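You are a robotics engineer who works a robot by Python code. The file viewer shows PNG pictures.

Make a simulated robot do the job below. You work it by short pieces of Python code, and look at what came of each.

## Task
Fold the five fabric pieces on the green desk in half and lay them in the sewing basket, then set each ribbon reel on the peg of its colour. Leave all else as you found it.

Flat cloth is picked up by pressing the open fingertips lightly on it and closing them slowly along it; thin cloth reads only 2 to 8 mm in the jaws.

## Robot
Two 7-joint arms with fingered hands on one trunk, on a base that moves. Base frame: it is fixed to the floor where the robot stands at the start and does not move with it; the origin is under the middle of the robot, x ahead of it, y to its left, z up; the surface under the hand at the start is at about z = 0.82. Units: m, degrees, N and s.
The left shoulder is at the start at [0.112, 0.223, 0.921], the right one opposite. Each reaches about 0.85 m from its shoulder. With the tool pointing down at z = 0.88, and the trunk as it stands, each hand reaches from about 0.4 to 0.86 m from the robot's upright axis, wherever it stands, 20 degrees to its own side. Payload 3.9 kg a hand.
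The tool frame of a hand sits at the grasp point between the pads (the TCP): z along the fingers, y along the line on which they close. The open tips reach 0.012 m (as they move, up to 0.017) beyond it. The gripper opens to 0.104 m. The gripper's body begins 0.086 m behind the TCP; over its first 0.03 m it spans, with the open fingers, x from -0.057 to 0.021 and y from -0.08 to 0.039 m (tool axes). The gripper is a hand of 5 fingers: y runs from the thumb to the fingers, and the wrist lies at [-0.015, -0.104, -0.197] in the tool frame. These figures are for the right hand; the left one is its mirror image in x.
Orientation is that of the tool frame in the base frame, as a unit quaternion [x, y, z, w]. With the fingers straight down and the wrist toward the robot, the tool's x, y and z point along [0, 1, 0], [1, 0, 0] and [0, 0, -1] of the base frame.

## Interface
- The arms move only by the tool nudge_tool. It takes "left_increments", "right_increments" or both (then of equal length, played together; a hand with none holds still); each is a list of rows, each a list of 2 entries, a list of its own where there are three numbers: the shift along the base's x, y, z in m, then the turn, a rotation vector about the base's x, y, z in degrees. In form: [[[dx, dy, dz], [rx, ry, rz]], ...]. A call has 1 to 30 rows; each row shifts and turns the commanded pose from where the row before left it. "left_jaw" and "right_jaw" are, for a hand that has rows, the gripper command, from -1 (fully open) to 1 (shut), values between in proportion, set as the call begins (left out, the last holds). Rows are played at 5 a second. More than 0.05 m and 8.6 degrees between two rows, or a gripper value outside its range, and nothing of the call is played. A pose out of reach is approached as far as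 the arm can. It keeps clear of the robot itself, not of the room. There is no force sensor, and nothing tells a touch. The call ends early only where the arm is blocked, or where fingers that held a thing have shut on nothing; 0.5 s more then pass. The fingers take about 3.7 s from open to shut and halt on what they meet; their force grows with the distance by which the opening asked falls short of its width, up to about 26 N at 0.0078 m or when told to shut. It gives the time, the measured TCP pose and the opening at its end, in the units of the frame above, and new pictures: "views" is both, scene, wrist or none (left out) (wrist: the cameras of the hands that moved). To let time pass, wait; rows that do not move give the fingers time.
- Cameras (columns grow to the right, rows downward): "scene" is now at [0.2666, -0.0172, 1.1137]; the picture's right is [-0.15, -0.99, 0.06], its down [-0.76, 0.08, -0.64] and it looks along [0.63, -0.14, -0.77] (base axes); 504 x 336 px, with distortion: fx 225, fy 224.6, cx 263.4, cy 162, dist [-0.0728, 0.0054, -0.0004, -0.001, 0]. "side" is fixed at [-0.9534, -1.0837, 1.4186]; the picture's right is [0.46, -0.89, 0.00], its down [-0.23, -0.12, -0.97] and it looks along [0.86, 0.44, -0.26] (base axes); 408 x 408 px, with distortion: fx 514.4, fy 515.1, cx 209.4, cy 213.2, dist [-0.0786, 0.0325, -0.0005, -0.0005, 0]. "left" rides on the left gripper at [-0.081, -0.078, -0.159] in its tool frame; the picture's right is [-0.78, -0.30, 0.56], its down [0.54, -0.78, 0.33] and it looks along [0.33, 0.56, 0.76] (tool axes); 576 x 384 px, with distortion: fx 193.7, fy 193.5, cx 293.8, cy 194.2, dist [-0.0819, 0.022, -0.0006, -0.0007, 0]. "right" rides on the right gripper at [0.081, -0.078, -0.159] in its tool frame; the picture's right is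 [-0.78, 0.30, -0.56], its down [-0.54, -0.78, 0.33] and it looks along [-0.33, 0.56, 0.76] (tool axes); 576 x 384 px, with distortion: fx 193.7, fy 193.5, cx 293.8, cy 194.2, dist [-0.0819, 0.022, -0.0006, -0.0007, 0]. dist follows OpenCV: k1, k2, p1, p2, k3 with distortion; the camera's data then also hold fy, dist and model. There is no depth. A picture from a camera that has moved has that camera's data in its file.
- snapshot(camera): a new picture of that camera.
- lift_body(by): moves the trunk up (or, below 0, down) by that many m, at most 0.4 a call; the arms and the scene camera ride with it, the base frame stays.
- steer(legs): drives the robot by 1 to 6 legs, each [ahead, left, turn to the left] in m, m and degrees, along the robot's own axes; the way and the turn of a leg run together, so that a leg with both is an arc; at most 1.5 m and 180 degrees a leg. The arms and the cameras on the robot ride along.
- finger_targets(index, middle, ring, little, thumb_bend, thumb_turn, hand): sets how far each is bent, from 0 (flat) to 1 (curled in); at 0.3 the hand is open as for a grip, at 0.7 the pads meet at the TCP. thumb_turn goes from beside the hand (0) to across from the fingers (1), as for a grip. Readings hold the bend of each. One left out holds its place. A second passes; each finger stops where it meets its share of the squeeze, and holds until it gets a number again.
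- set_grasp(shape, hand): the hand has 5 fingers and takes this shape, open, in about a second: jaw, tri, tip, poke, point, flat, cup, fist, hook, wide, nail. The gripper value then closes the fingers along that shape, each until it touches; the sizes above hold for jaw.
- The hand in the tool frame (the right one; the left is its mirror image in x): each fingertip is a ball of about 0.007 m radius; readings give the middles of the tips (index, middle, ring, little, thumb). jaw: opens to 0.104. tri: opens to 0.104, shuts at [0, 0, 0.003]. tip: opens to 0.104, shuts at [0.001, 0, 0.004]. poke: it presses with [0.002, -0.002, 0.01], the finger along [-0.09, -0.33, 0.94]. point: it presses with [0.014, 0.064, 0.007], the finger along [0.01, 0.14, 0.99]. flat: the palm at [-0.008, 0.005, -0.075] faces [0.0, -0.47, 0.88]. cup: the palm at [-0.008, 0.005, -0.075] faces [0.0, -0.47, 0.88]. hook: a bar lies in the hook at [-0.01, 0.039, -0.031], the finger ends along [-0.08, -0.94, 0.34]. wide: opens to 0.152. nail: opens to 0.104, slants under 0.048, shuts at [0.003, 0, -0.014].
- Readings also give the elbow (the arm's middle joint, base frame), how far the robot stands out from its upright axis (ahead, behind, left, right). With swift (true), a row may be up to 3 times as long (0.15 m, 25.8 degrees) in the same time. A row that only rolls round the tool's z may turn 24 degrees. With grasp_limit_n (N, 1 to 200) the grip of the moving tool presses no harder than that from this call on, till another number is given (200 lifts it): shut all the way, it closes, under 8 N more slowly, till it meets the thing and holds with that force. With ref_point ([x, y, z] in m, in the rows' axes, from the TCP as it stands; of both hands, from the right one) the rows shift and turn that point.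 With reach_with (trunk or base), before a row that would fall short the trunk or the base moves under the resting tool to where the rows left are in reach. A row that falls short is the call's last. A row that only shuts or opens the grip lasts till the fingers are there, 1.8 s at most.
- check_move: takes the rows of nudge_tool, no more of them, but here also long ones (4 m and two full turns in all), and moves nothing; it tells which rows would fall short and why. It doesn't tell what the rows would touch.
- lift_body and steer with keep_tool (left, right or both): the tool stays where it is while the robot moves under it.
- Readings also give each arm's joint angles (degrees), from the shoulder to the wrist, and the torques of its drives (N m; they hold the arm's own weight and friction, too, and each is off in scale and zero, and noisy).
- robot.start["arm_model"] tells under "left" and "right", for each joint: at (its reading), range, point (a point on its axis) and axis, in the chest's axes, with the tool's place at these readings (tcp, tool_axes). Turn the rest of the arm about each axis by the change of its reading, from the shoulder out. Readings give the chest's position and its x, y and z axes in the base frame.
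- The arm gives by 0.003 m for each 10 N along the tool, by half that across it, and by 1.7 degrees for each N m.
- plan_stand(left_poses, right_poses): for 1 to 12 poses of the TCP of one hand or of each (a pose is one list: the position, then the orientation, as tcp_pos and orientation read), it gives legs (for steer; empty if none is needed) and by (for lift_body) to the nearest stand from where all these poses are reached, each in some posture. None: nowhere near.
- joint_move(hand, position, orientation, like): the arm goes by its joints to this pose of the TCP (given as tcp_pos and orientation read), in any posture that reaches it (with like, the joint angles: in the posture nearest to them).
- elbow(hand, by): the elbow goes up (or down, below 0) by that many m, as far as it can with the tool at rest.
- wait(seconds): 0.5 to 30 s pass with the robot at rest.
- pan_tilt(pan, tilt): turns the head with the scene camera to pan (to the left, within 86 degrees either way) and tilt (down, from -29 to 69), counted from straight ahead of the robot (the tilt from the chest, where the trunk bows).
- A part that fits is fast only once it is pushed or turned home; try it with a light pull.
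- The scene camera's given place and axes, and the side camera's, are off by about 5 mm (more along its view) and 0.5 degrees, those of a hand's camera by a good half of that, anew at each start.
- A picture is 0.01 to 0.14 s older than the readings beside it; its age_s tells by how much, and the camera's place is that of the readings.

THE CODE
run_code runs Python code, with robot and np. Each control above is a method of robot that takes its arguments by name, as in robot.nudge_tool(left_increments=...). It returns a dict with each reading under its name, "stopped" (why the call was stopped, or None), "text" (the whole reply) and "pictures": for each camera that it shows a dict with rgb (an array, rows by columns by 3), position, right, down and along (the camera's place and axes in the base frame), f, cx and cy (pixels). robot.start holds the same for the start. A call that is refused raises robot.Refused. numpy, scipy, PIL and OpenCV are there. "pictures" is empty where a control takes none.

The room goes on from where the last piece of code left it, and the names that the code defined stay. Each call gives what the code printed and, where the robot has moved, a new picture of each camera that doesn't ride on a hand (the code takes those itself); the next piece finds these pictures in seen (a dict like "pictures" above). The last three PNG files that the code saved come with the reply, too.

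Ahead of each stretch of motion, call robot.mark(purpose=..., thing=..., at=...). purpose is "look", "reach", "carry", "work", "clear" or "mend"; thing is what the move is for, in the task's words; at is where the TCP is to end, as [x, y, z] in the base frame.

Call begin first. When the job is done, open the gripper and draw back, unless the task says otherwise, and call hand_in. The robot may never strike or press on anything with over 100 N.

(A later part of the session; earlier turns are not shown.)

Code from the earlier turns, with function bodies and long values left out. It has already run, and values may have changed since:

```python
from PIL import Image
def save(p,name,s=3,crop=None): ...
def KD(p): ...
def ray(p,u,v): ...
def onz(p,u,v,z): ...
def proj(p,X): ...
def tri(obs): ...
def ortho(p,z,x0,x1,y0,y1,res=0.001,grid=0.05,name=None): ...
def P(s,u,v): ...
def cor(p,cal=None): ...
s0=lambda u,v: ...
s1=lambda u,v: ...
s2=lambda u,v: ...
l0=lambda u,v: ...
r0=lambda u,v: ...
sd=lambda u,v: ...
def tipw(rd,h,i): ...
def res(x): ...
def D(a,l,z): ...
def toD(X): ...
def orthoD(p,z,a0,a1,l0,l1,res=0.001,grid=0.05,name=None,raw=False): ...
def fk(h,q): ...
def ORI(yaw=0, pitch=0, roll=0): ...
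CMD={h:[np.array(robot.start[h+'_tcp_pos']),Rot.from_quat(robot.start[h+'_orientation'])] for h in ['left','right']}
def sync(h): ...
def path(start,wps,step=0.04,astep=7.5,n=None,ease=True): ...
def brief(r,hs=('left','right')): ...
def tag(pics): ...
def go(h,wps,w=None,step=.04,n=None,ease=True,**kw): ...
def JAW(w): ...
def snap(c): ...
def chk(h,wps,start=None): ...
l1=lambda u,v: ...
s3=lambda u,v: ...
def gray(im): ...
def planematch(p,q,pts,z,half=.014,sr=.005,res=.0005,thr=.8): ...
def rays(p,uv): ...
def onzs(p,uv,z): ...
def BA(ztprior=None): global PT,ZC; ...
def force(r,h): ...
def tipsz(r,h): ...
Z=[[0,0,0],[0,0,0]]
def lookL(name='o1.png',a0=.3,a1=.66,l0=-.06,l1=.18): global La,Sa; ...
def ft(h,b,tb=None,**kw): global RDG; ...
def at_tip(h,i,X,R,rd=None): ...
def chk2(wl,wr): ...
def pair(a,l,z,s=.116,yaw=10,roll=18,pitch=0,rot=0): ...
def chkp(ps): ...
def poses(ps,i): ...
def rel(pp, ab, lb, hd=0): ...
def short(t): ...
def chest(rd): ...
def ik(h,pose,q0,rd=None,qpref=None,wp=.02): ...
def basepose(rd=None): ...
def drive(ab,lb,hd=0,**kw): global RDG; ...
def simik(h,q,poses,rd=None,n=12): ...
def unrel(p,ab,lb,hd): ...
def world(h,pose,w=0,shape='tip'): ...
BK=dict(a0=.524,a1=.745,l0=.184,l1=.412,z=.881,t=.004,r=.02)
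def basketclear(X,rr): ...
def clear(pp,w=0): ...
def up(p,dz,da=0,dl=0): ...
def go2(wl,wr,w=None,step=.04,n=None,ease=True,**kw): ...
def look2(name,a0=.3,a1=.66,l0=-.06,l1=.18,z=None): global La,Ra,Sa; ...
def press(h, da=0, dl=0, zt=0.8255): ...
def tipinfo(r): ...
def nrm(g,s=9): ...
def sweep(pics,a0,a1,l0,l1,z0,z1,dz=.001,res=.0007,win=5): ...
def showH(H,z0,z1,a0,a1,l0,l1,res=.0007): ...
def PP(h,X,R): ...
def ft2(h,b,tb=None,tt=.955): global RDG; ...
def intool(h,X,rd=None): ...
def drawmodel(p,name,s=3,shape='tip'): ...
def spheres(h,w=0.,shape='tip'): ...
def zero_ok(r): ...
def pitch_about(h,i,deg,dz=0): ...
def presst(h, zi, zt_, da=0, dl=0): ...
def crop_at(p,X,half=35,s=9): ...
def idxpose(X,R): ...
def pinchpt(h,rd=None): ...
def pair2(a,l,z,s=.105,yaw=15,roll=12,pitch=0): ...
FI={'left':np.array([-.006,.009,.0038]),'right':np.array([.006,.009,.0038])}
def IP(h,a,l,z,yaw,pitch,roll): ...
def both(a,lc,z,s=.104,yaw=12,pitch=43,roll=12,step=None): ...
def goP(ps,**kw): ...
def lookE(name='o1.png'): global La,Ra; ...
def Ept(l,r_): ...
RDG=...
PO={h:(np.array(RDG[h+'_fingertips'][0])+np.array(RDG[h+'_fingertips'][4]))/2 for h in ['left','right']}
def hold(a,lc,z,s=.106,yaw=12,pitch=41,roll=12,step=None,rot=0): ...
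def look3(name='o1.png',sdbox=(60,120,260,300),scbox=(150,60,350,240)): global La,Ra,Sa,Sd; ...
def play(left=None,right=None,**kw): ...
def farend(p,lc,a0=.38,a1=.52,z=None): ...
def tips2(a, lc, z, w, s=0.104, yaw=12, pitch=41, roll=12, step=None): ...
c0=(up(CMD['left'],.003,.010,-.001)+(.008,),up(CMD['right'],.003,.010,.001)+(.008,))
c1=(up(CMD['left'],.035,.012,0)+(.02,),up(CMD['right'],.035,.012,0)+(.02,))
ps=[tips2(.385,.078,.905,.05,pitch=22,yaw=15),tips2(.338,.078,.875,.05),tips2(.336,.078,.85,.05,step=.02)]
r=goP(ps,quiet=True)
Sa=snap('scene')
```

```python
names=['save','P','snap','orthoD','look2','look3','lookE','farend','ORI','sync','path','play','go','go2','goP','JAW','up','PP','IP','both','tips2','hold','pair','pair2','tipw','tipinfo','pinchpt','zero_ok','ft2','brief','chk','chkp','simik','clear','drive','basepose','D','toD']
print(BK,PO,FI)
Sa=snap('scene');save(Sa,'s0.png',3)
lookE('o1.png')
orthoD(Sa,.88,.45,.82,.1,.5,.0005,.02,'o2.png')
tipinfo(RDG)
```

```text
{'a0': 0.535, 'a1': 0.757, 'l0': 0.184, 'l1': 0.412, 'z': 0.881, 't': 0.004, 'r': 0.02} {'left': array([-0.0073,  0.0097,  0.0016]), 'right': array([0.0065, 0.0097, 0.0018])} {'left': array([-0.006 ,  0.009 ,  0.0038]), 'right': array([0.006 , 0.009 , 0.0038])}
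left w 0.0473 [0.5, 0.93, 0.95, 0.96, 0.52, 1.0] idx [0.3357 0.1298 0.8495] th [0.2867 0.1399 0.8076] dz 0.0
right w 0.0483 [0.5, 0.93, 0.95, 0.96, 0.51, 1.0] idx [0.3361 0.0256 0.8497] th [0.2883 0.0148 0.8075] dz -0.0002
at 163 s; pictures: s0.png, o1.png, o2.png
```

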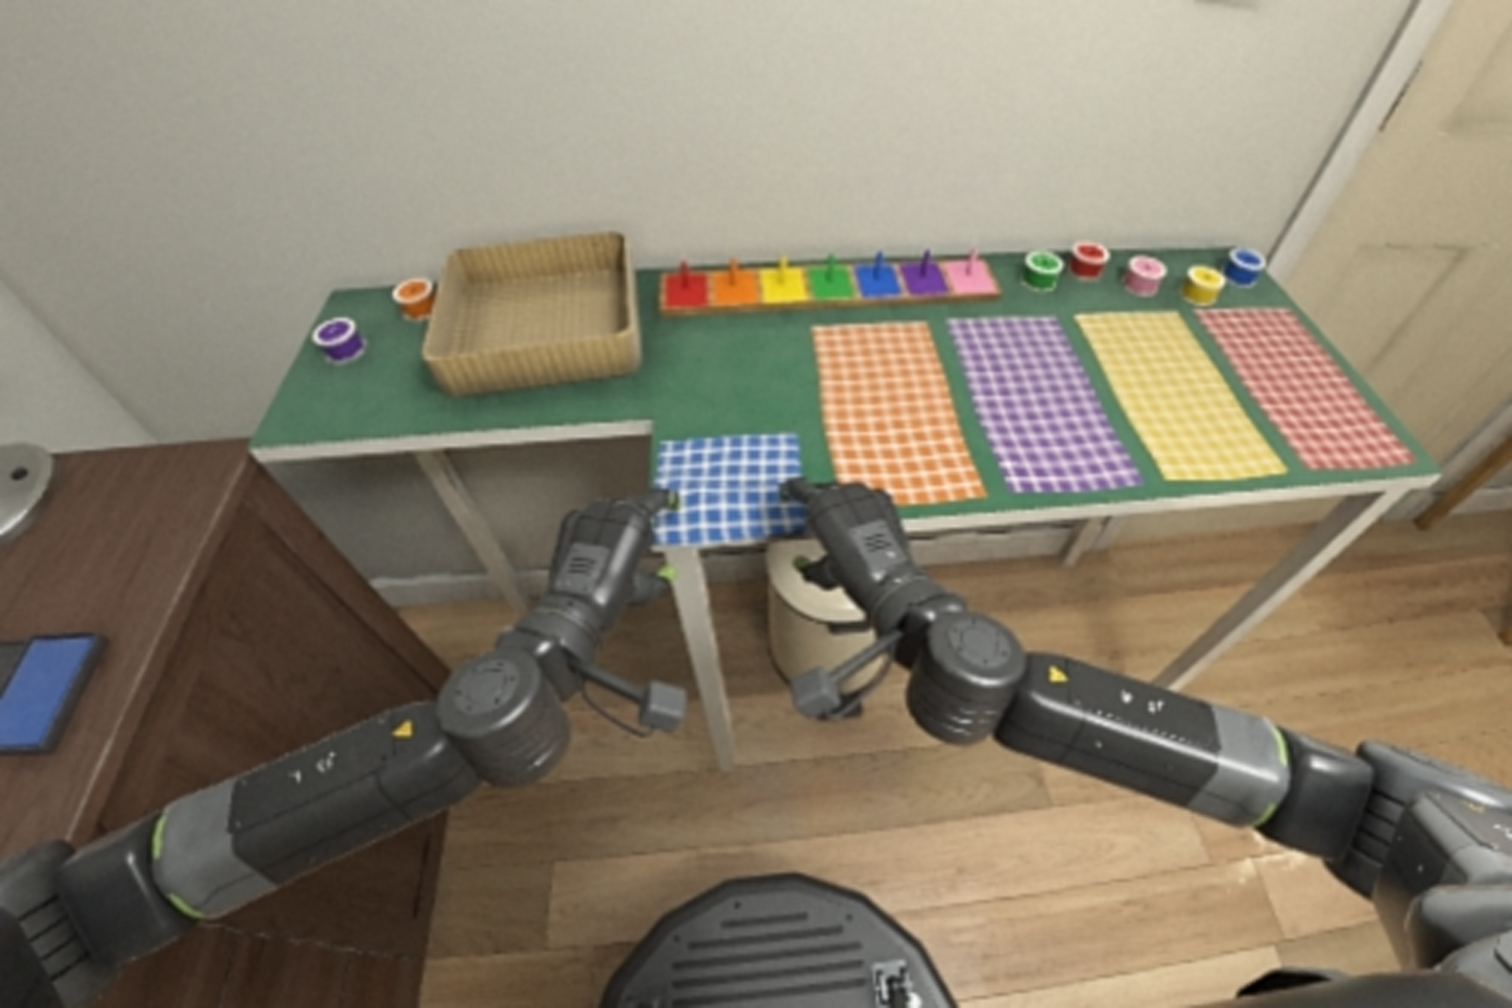

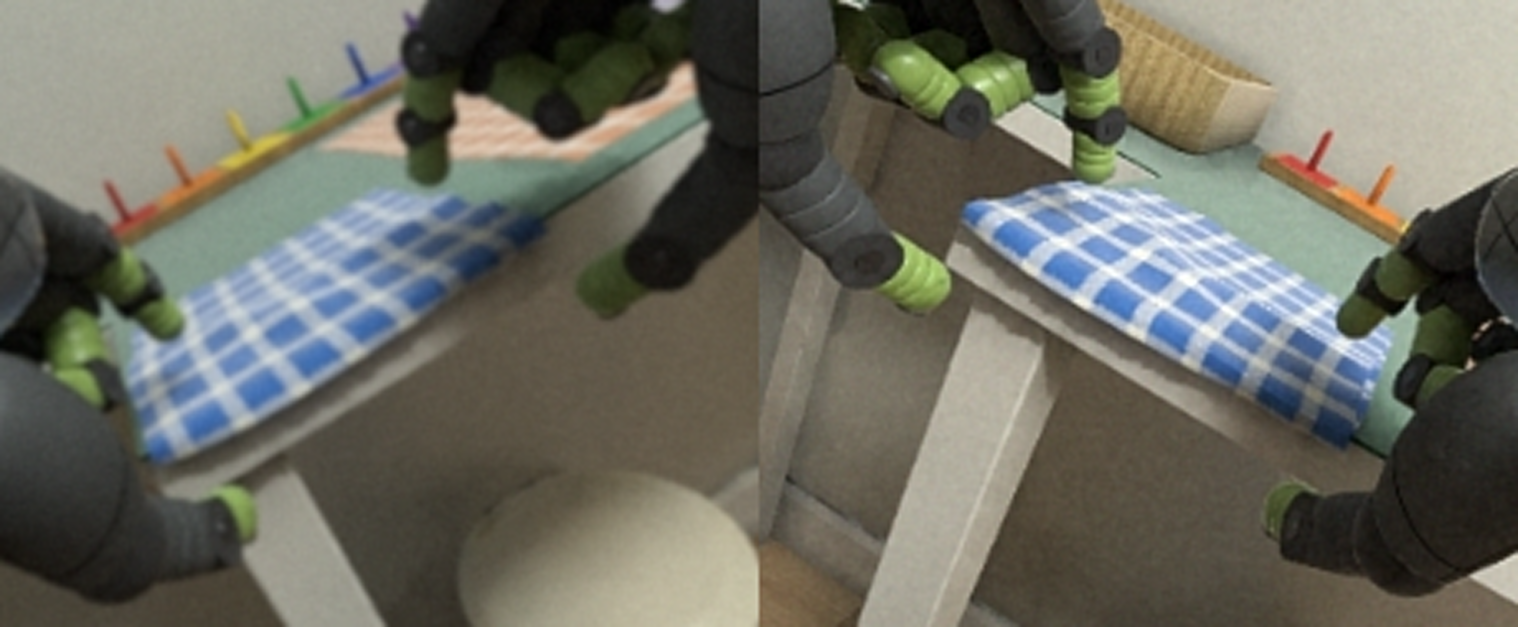

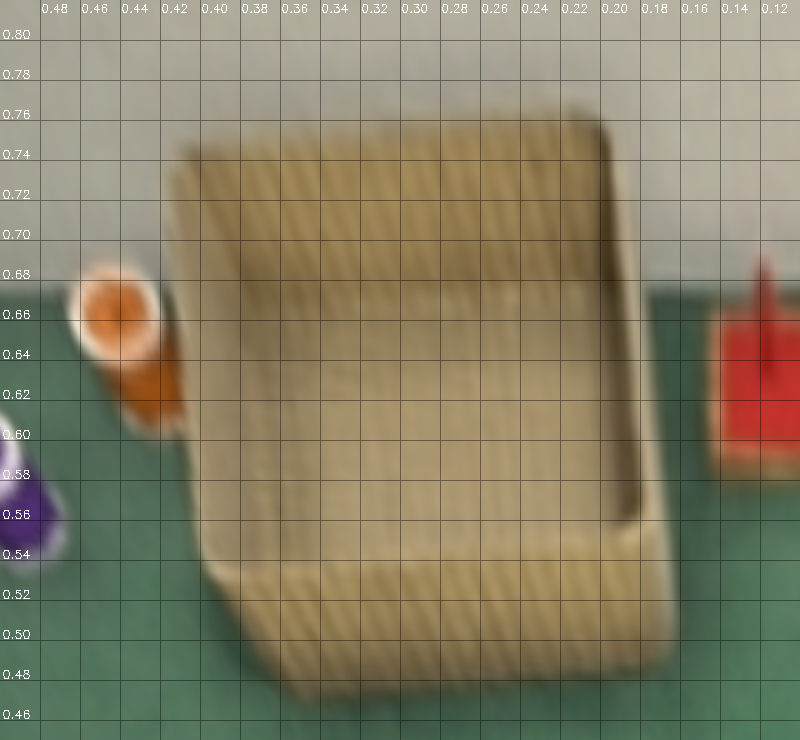

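```python
print('far end before',farend(snap('scene'),.078))
robot.mark(purpose='reach',thing='folded blue fabric piece',at=list(map(float,tips2(.321,.078,.8268,.05)[1][0])))
r=goP([tips2(.336,.078,.834,.05,step=.012),tips2(.335,.078,.8268,.05,step=.005)],ease=False,quiet=True)
tipinfo(r)
r=goP([tips2(.321,.078,.8268,.05,step=.007)],ease=False,quiet=True)
tipinfo(r)
print('far end after',farend(snap('scene'),.078))
lookE('o1.png');look2('o2.png',.26,.5,-.04,.2)
```

```text
far end before [np.float64(0.445), np.float64(0.4455), np.float64(0.445)]
left w 0.0483 [0.5, 0.93, 0.95, 0.96, 0.52, 1.0] idx [0.3356 0.1292 0.8285] th [0.2859 0.14   0.7853] dz 0.0009
right w 0.0493 [0.5, 0.93, 0.95, 0.96, 0.51, 1.0] idx [0.3362 0.0255 0.8275] th [0.2874 0.015  0.7852] dz 0.0007
left w 0.0503 [0.49, 0.93, 0.95, 0.96, 0.52, 1.0] idx [0.3214 0.1293 0.8281] th [0.2717 0.1401 0.7849] dz 0.0005
right w 0.051 [0.5, 0.93, 0.95, 0.96, 0.51, 1.0] idx [0.3222 0.0256 0.8272] th [0.2736 0.0151 0.7848] dz 0.0003
far end after [np.float64(0.443), np.float64(0.444), np.float64(0.444)]
at 165 s; pictures: scene, side, o1.png, o2.png
```

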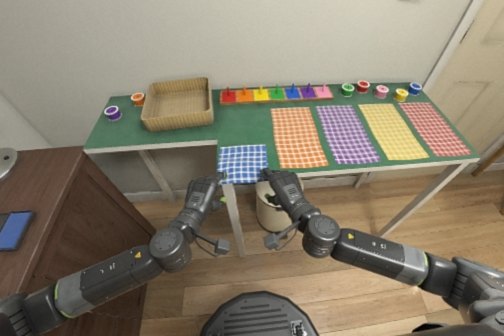

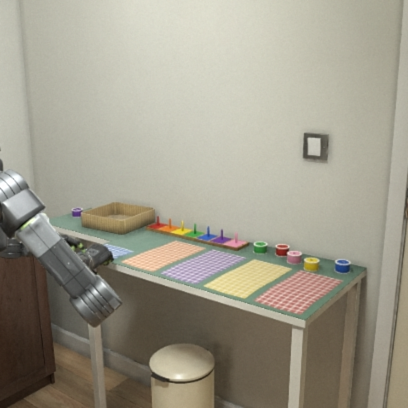

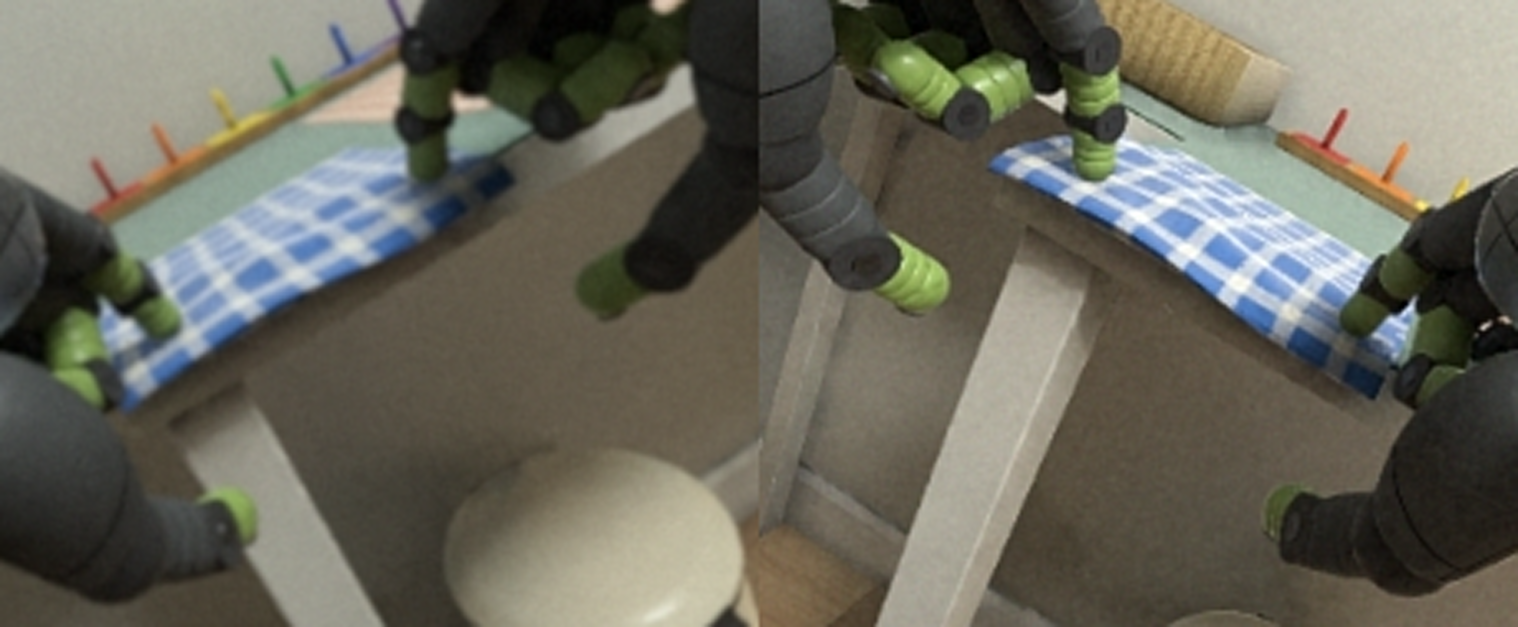

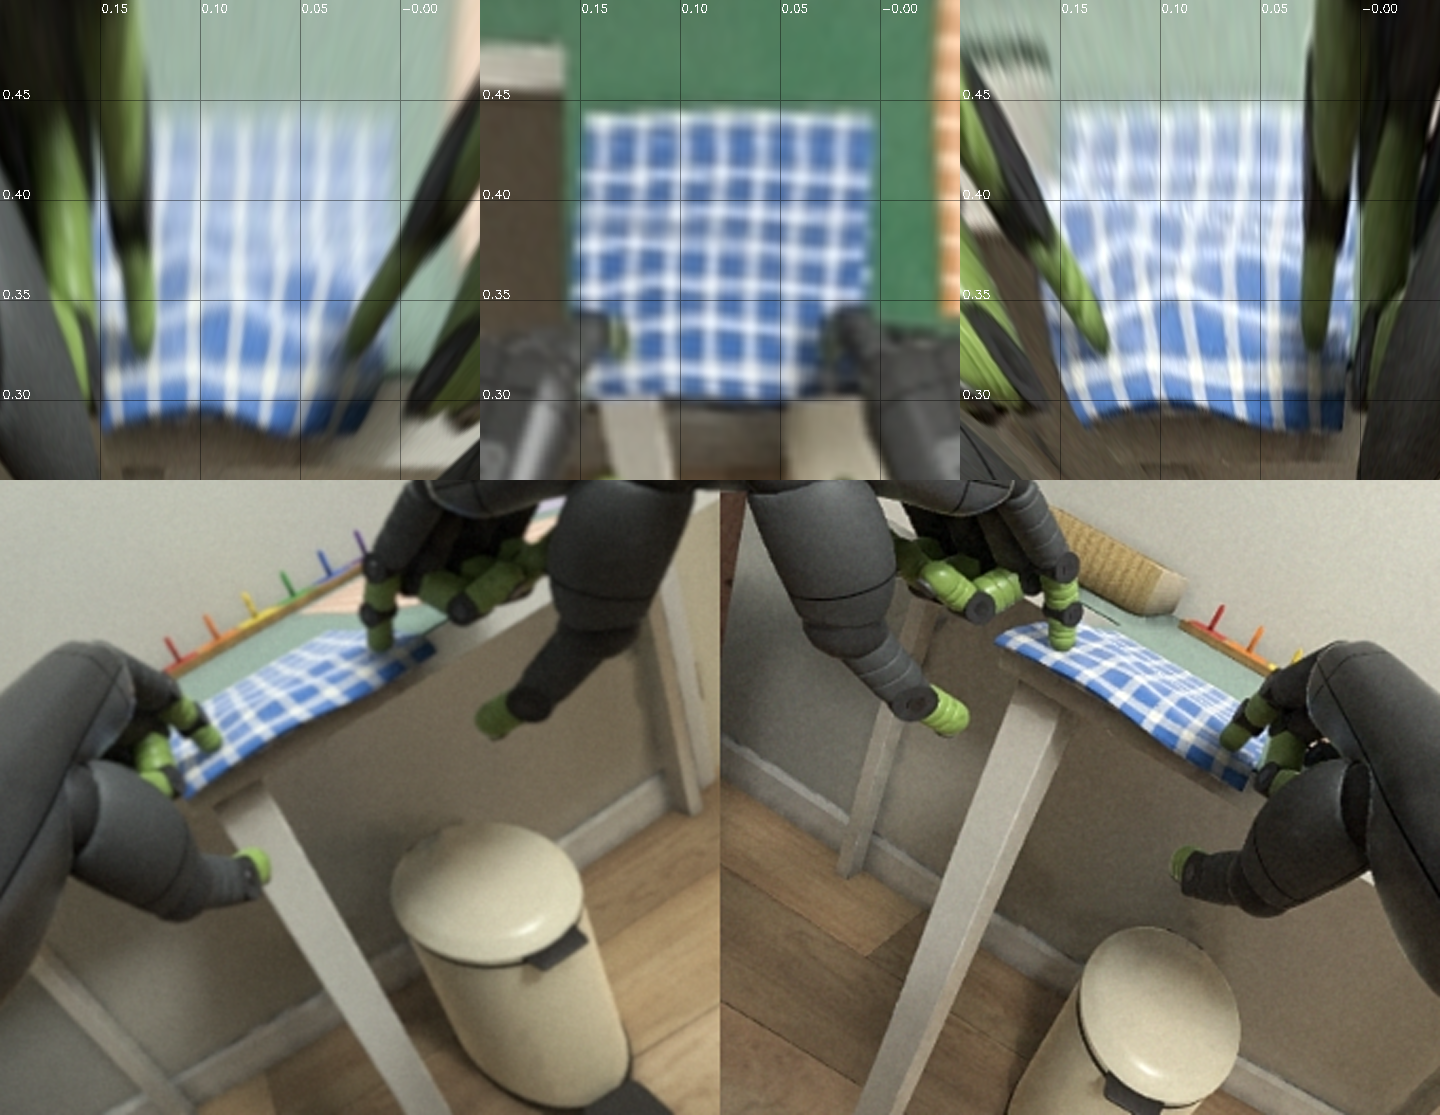

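```python
S1=snap('scene')
ims=[orthoD(S1,ZC+.002,.28,.47,-.02,.18,.00025,0)]
acc=np.mean([orthoD(snap('scene'),ZC+.002,.28,.47,-.02,.18,.00025,0).astype(float) for _ in range(4)],0)
Image.fromarray(acc.astype(np.uint8)).save('o1.png')
prof=acc[:,330:470].mean(1)
aa=.47-np.arange(len(prof))*.00025
from scipy.signal import find_peaks
pk,_=find_peaks(prof[:,0],prominence=10);print(aa[pk].round(4))
Sd=snap('side');save(Sd,'o2.png',10,(60,225,160,275))
```

```text
[0.439  0.4117 0.3928 0.3757 0.3562 0.337  0.3132]
at 165 s; pictures: o1.png, o2.png
```

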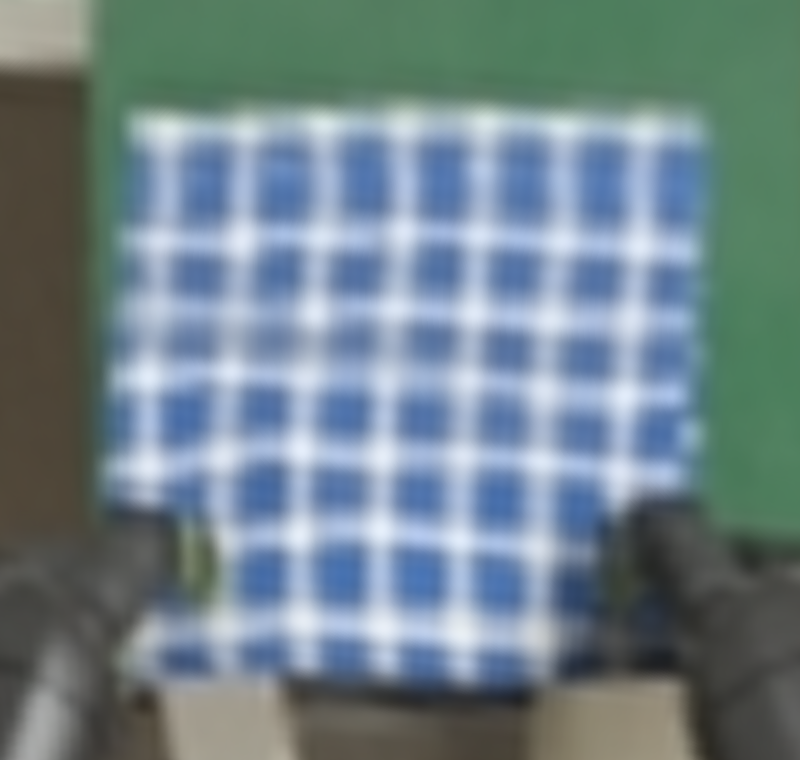

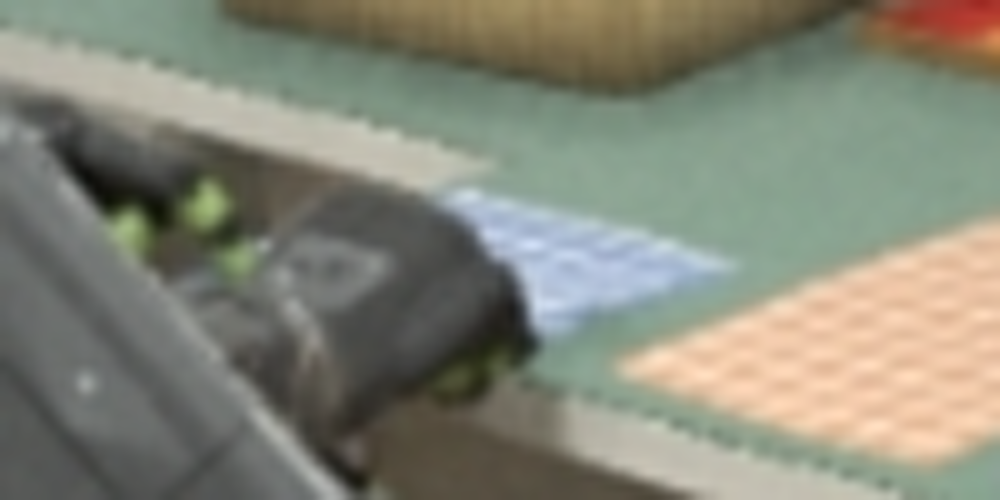

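```python
robot.mark(purpose='reach',thing='folded blue fabric piece',at=list(map(float,tips2(.3195,.078,.830,.002)[1][0])))
r=goP([tips2(.321,.078,.8305,.05)],n=1,ease=False,quiet=True)
e=tips2(.3195,.078,.830,.002)
rl=path(CMD['left'],[e[0]],n=8,ease=False);rr=path(CMD['right'],[e[1]],n=8,ease=False)
r=play(left=rl+[Z]*2,right=rr+[Z]*2,lj=1,rj=1)
tipinfo(r)
lookE('o1.png');look2('o2.png',.26,.5,-.04,.2)
```

```text
left t 168.4 desk [0.3106 0.1318 0.8271] err [-0.001  -0.0005 -0.0002] rot [-0.2  0.1  0.2] w 0.0 q [27.6, 40.7, -65.9, 118.4, -36.0, -46.2, 88.4] elb [-0.01  0.5   0.92]
right t 168.4 desk [0.3111 0.0234 0.826 ] err [-0.0005 -0.0001 -0.0013] rot [0.1 0.4 0. ] w 0.0 q [24.4, 39.8, -61.7, 118.3, -34.5, -44.1, 84.8] elb [-0.02 -0.34  0.91]
left w 0.0 [0.73, 0.95, 0.97, 0.98, 0.7, 1.0] idx [0.3059 0.1301 0.8225] th [0.3144 0.1374 0.8262] dz -0.0002
right w 0.0 [0.76, 0.95, 0.97, 0.98, 0.75, 1.0] idx [0.2966 0.0251 0.8208] th [0.3139 0.0175 0.8282] dz -0.0013
at 169 s; pictures: scene, side, o1.png, o2.png
```

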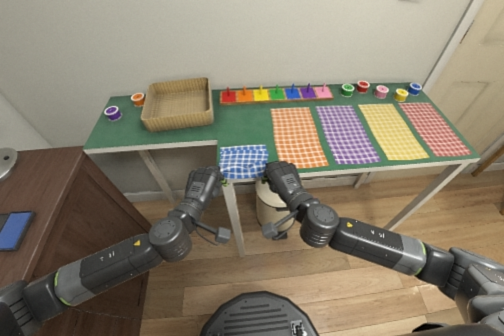

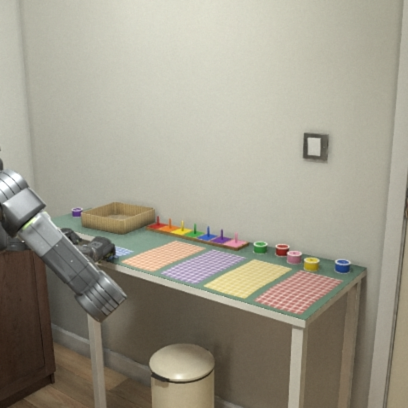

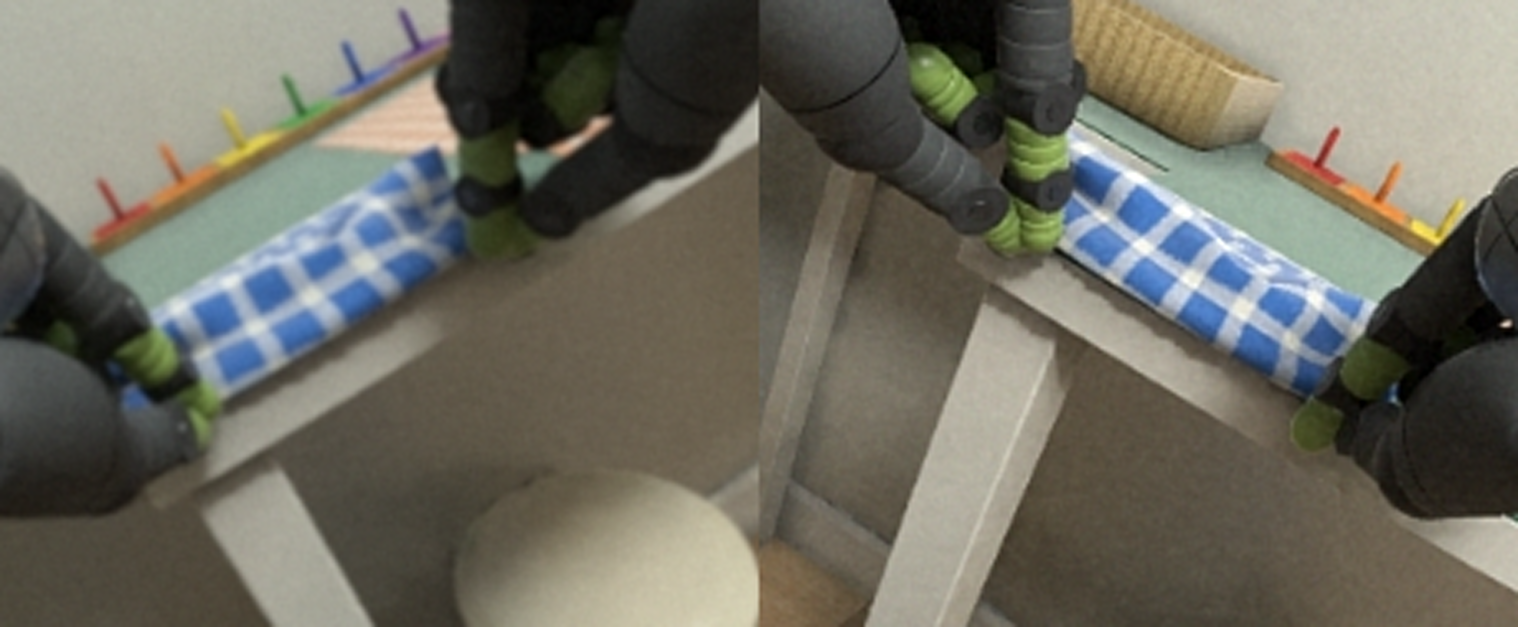

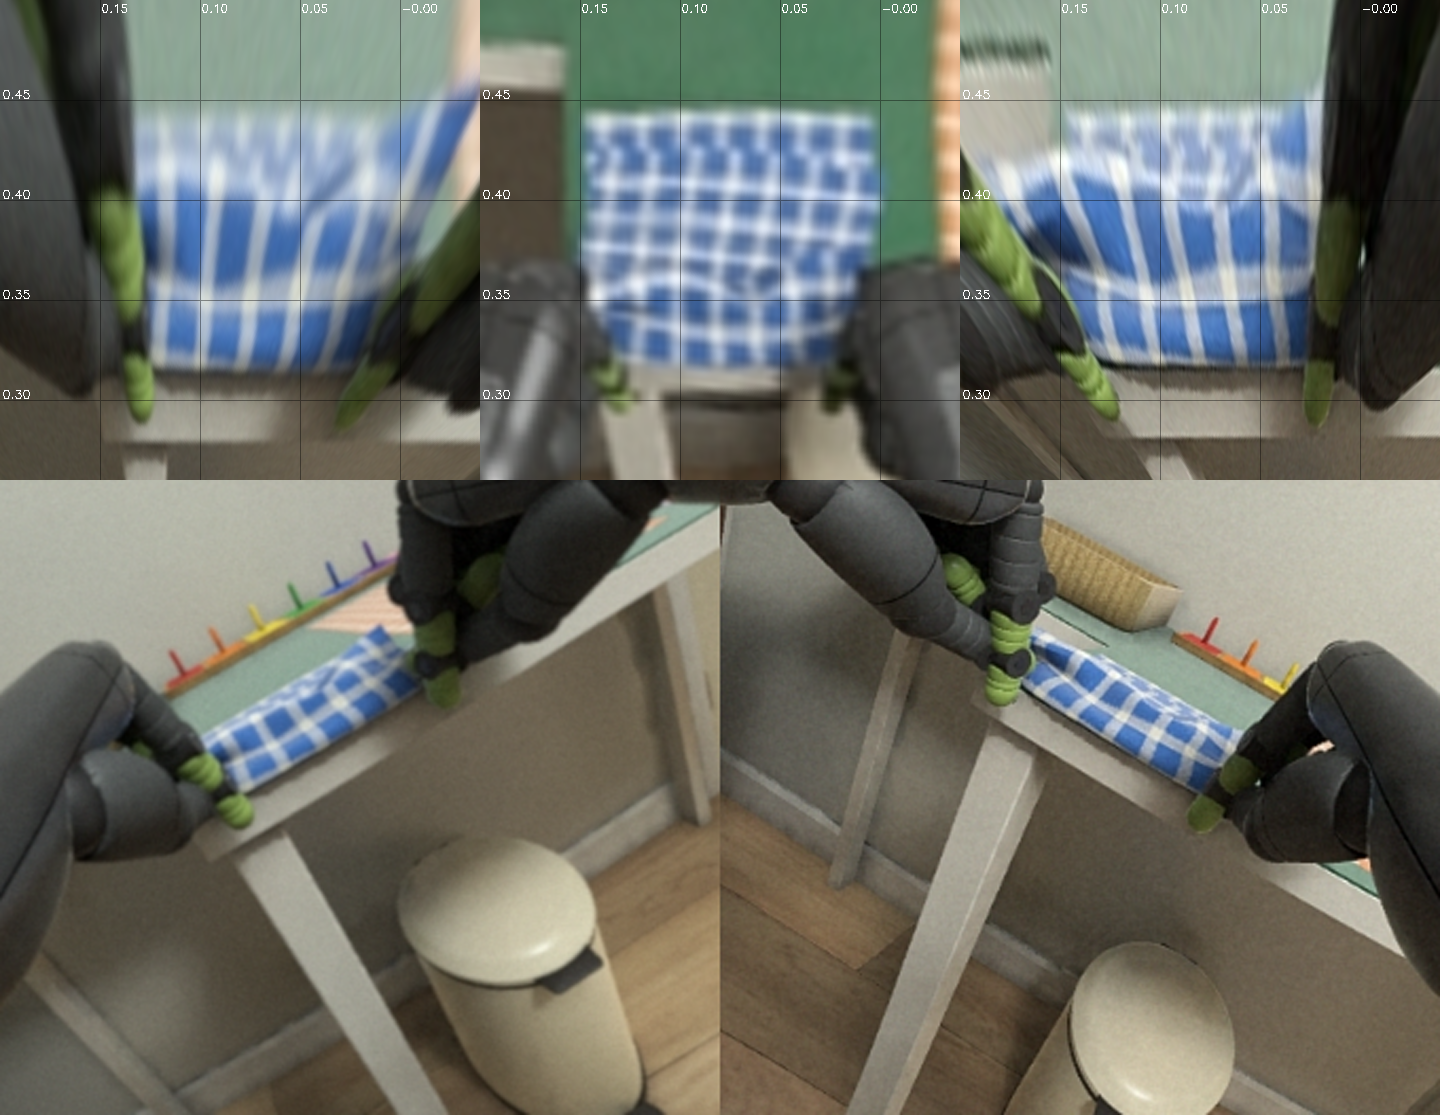

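```python
robot.mark(purpose='mend',thing='folded blue fabric piece',at=list(map(float,both(.305,.078,.86,pitch=41)[1][0])))
try:
    r=robot.finger_targets(index=.68,thumb_bend=.33,thumb_turn=.955,hand='both');RDG=r;print('both ok')
except robot.Refused as e:
    print('refused',e)
    ft2('left',.68,.33);r=ft2('right',.68,.33)
tipinfo(r)
print(r['left_fingertips'],r['right_fingertips'])
lookE('o1.png');look2('o2.png',.26,.5,-.04,.2)
```

```text
refused name a hand and at least one of index, middle, ring, little, thumb_bend, thumb_turn, and nothing else
left w 0.0513 [0.69, 0.99, 1.0, 1.0, 0.34, 0.94] idx [0.3176 0.125  0.8313] th [0.2687 0.1343 0.7888] dz 0.0001
right w 0.0466 [0.71, 1.0, 1.0, 1.0, 0.33, 0.94] idx [0.3157 0.0302 0.8284] th [0.2703 0.0218 0.7888] dz -0.0
[[-0.0054, 0.0084, 0.0034], [0.009, -0.0003, -0.0558], [0.025, -0.005, -0.0647], [0.0368, -0.0064, -0.0704], [-0.0063, -0.057, 0.003]] [[0.0061, 0.004, 0.0034], [-0.0095, -0.0028, -0.0584], [-0.025, -0.0036, -0.0661], [-0.0367, -0.0049, -0.0702], [0.0072, -0.0568, 0.0034]]
at 172 s; pictures: scene, side, o1.png, o2.png
```

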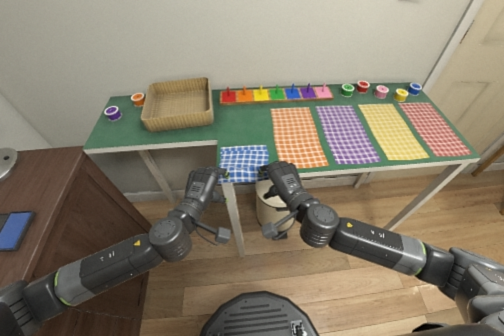

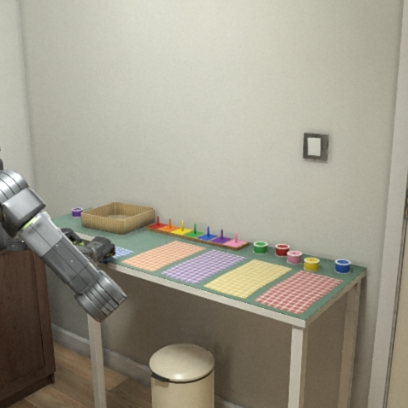

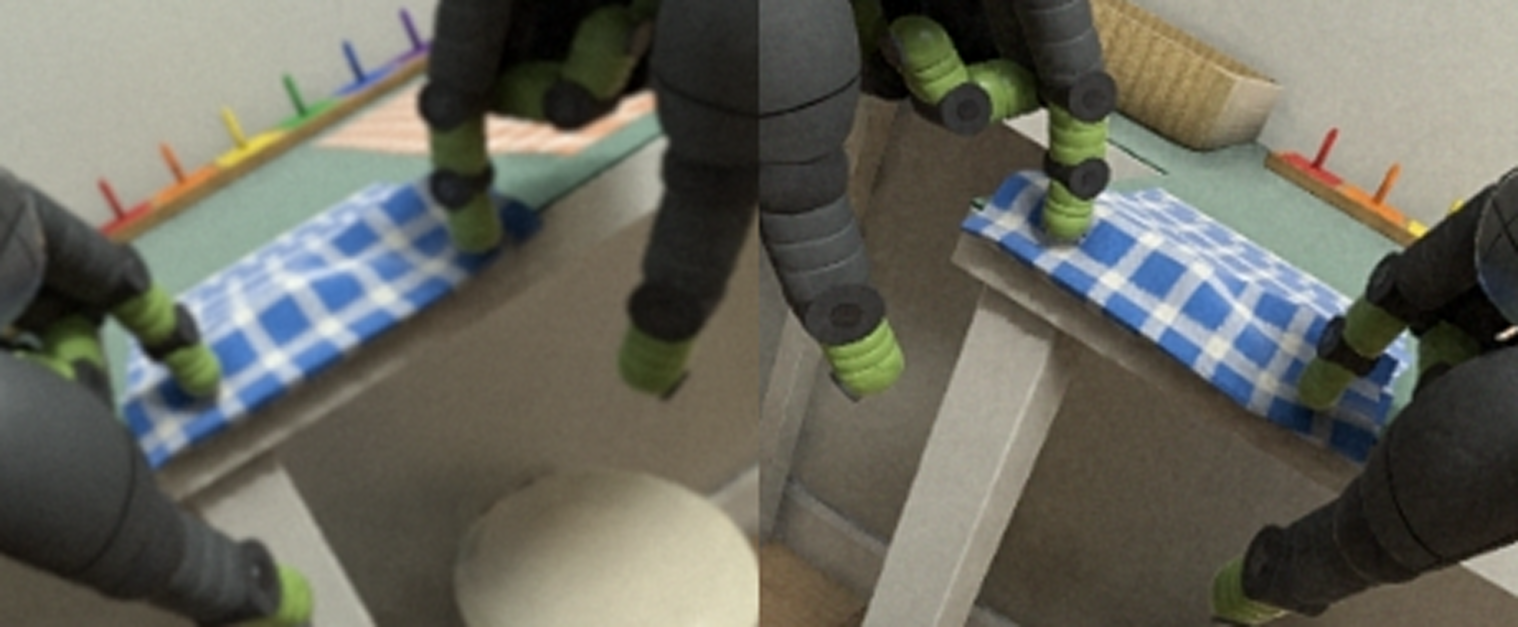

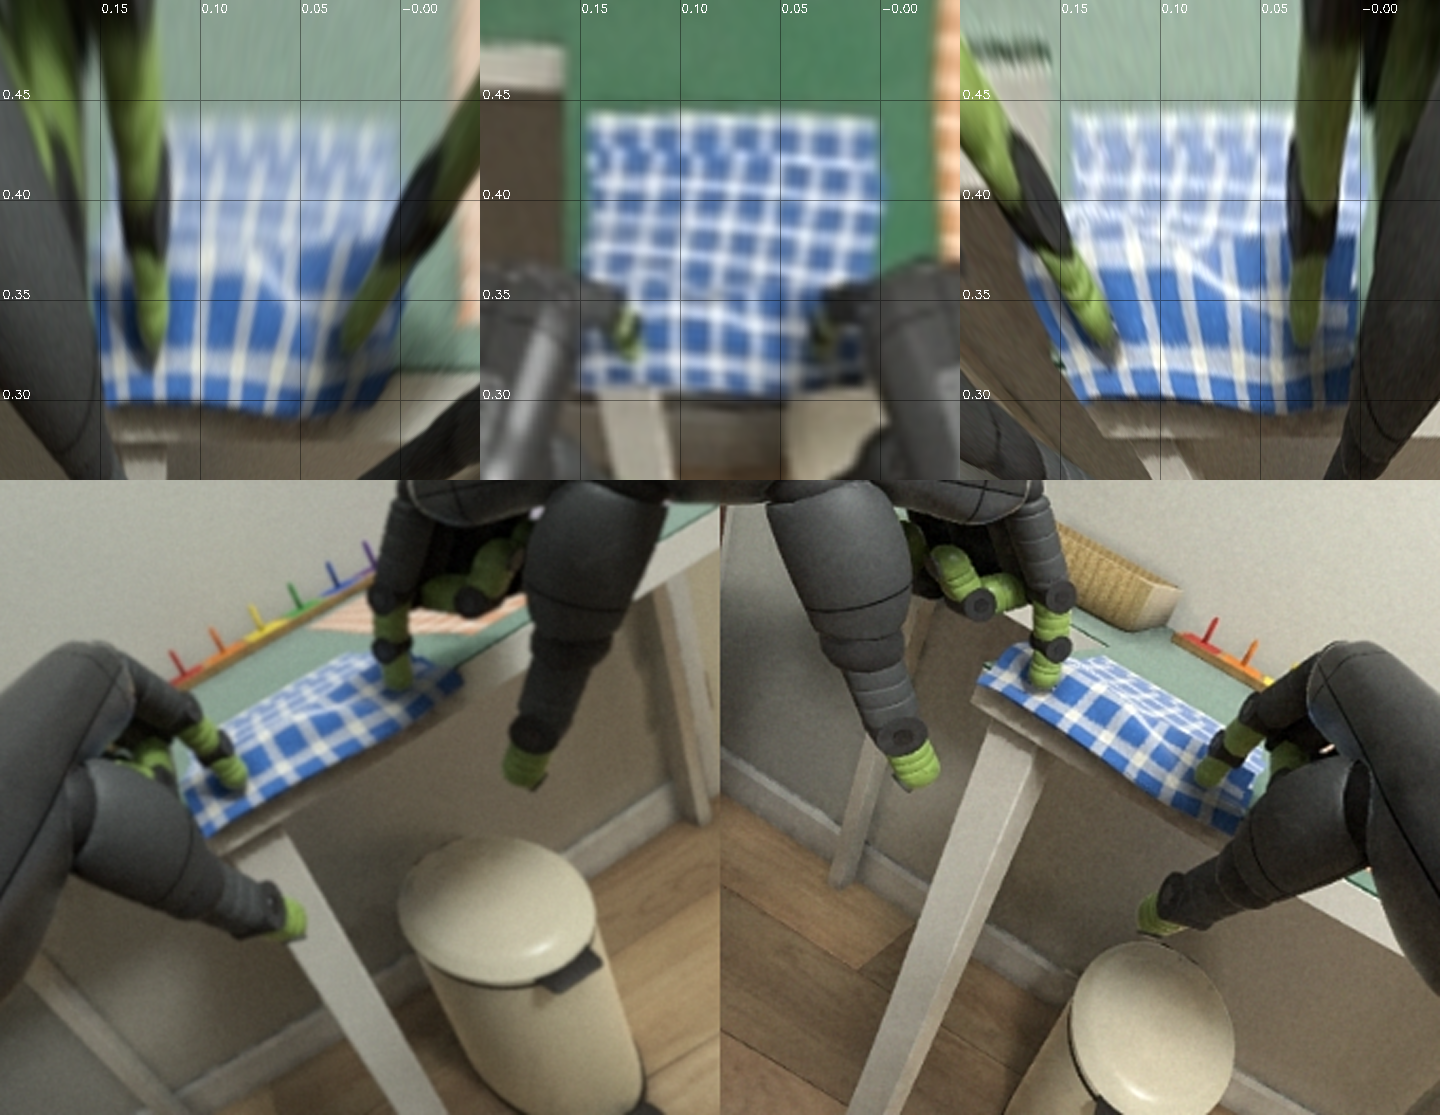

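```python
robot.mark(purpose='reach',thing='folded blue fabric piece',at=list(map(float,both(.3215,.078,.8258,s=.098,pitch=41)[1][0])))
r=goP([both(.3215,.078,.8258,s=.098,pitch=41)],n=2,ease=False,quiet=True)
tipinfo(r)
lookE('o3.png')
r=ft2('left',.68,.62);tipinfo(r)
lookE('o1.png')
```

```text
left w 0.0517 [0.68, 0.99, 1.0, 1.0, 0.34, 0.94] idx [0.3218 0.1258 0.8274] th [0.2718 0.1363 0.784 ] dz 0.0008
right w 0.0524 [0.67, 1.0, 1.0, 1.0, 0.33, 0.94] idx [0.3219 0.0293 0.8283] th [0.2719 0.0195 0.7843] dz 0.001
left w 0.0146 [0.68, 0.99, 1.0, 1.0, 0.61, 0.98] idx [0.3215 0.1258 0.8273] th [0.2989 0.1312 0.8087] dz 0.0007
right w 0.0527 [0.67, 1.0, 1.0, 1.0, 0.33, 0.94] idx [0.3231 0.0299 0.8281] th [0.2718 0.0195 0.7842] dz 0.0009
at 174 s; pictures: scene, side, o3.png, o1.png
```

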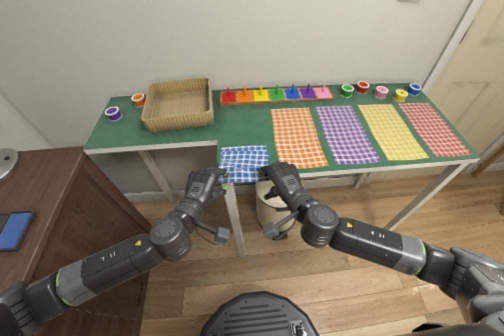

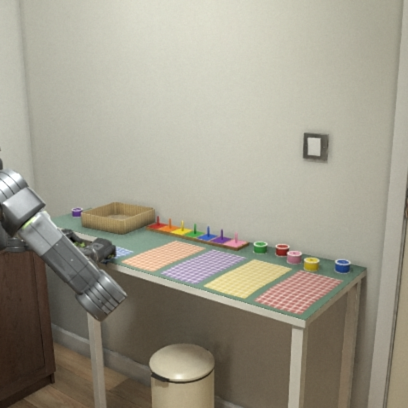

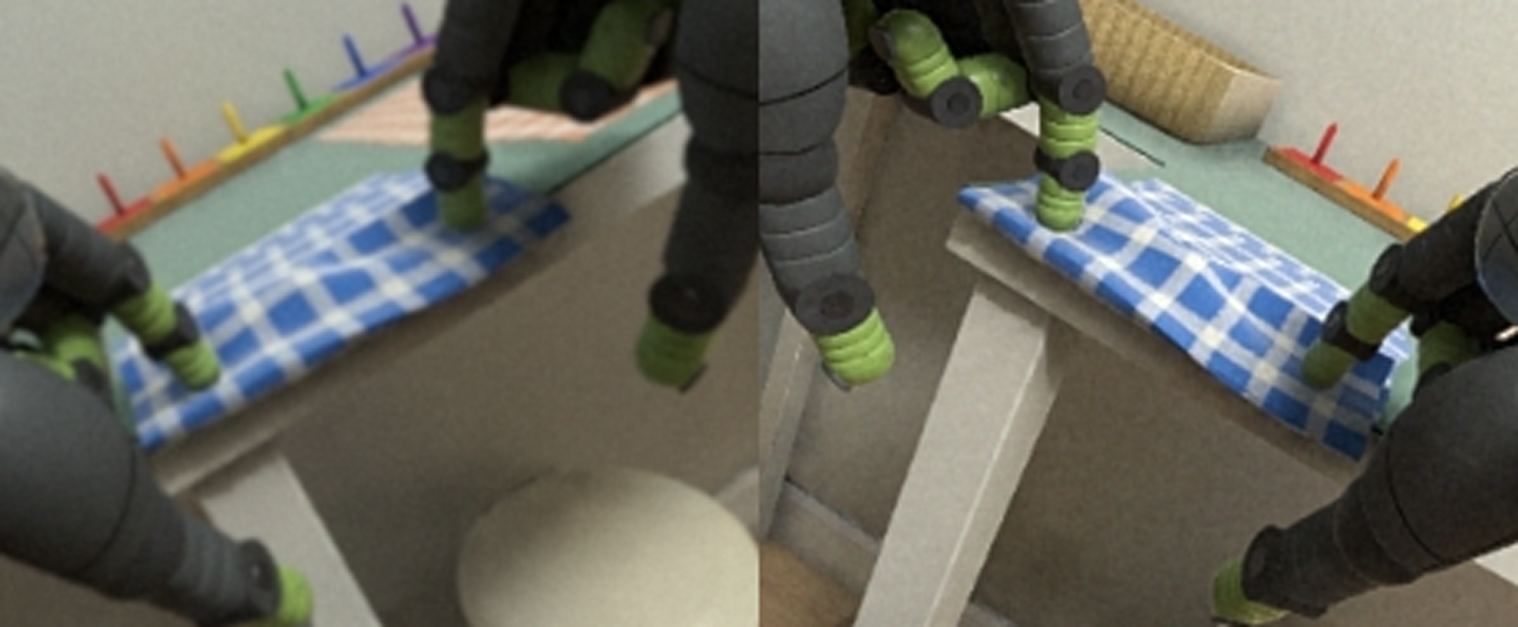

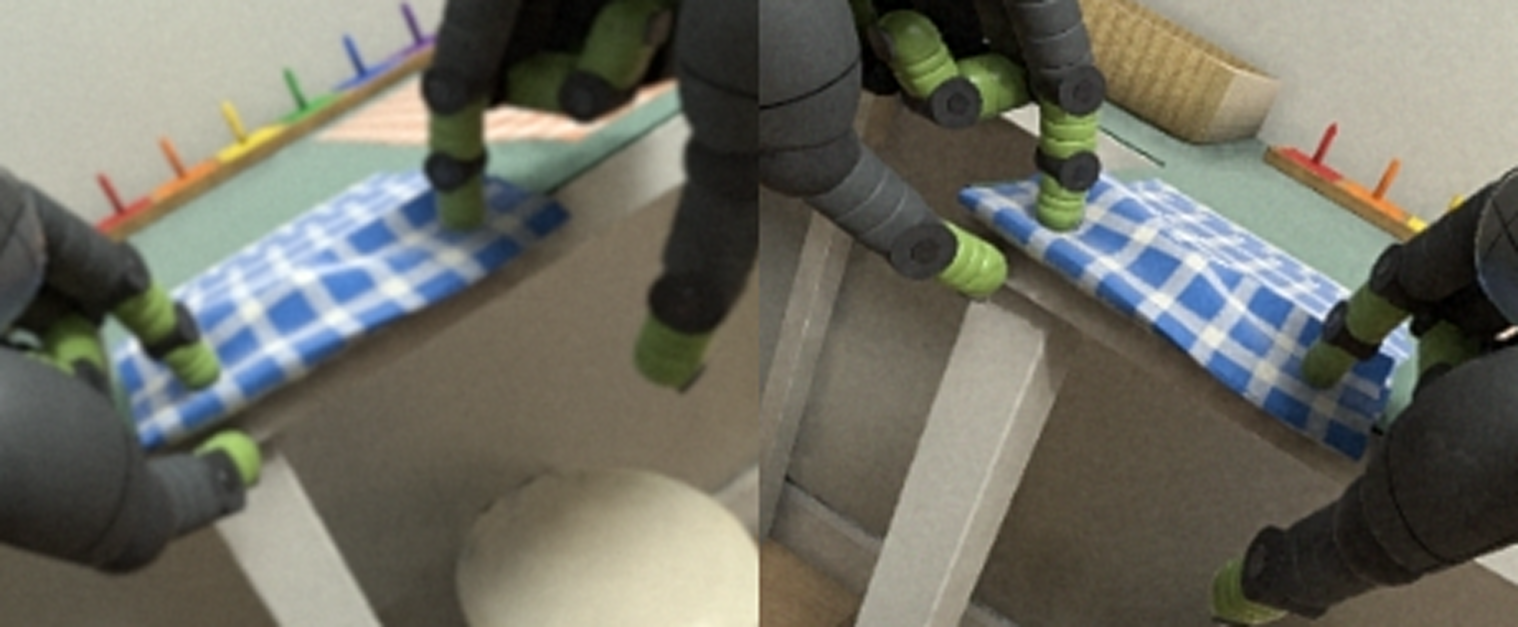

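```python
r=ft2('left',.68,.80);r=ft2('right',.68,.80);tipinfo(r)
print(r['left_fingertips'],r['right_fingertips'])
lookE('o1.png')
```

```text
left w 0.0 [0.63, 0.99, 1.0, 1.0, 0.76, 0.99] idx [0.326  0.1248 0.8288] th [0.3135 0.127  0.8279] dz 0.0005
right w 0.0 [0.61, 1.0, 1.0, 1.0, 0.75, 0.99] idx [0.328  0.0301 0.8283] th [0.3124 0.0278 0.8257] dz -0.0006
[[-0.0063, 0.0147, 0.0056], [0.009, -0.0003, -0.0558], [0.025, -0.005, -0.0647], [0.0368, -0.0064, -0.0704], [-0.0082, 0.0045, -0.0018]] [[0.0062, 0.016, 0.0058], [-0.0095, -0.0028, -0.0584], [-0.025, -0.0036, -0.0661], [-0.0367, -0.0049, -0.0702], [0.0089, 0.0024, -0.0021]]
at 176 s; pictures: scene, side, o1.png
```

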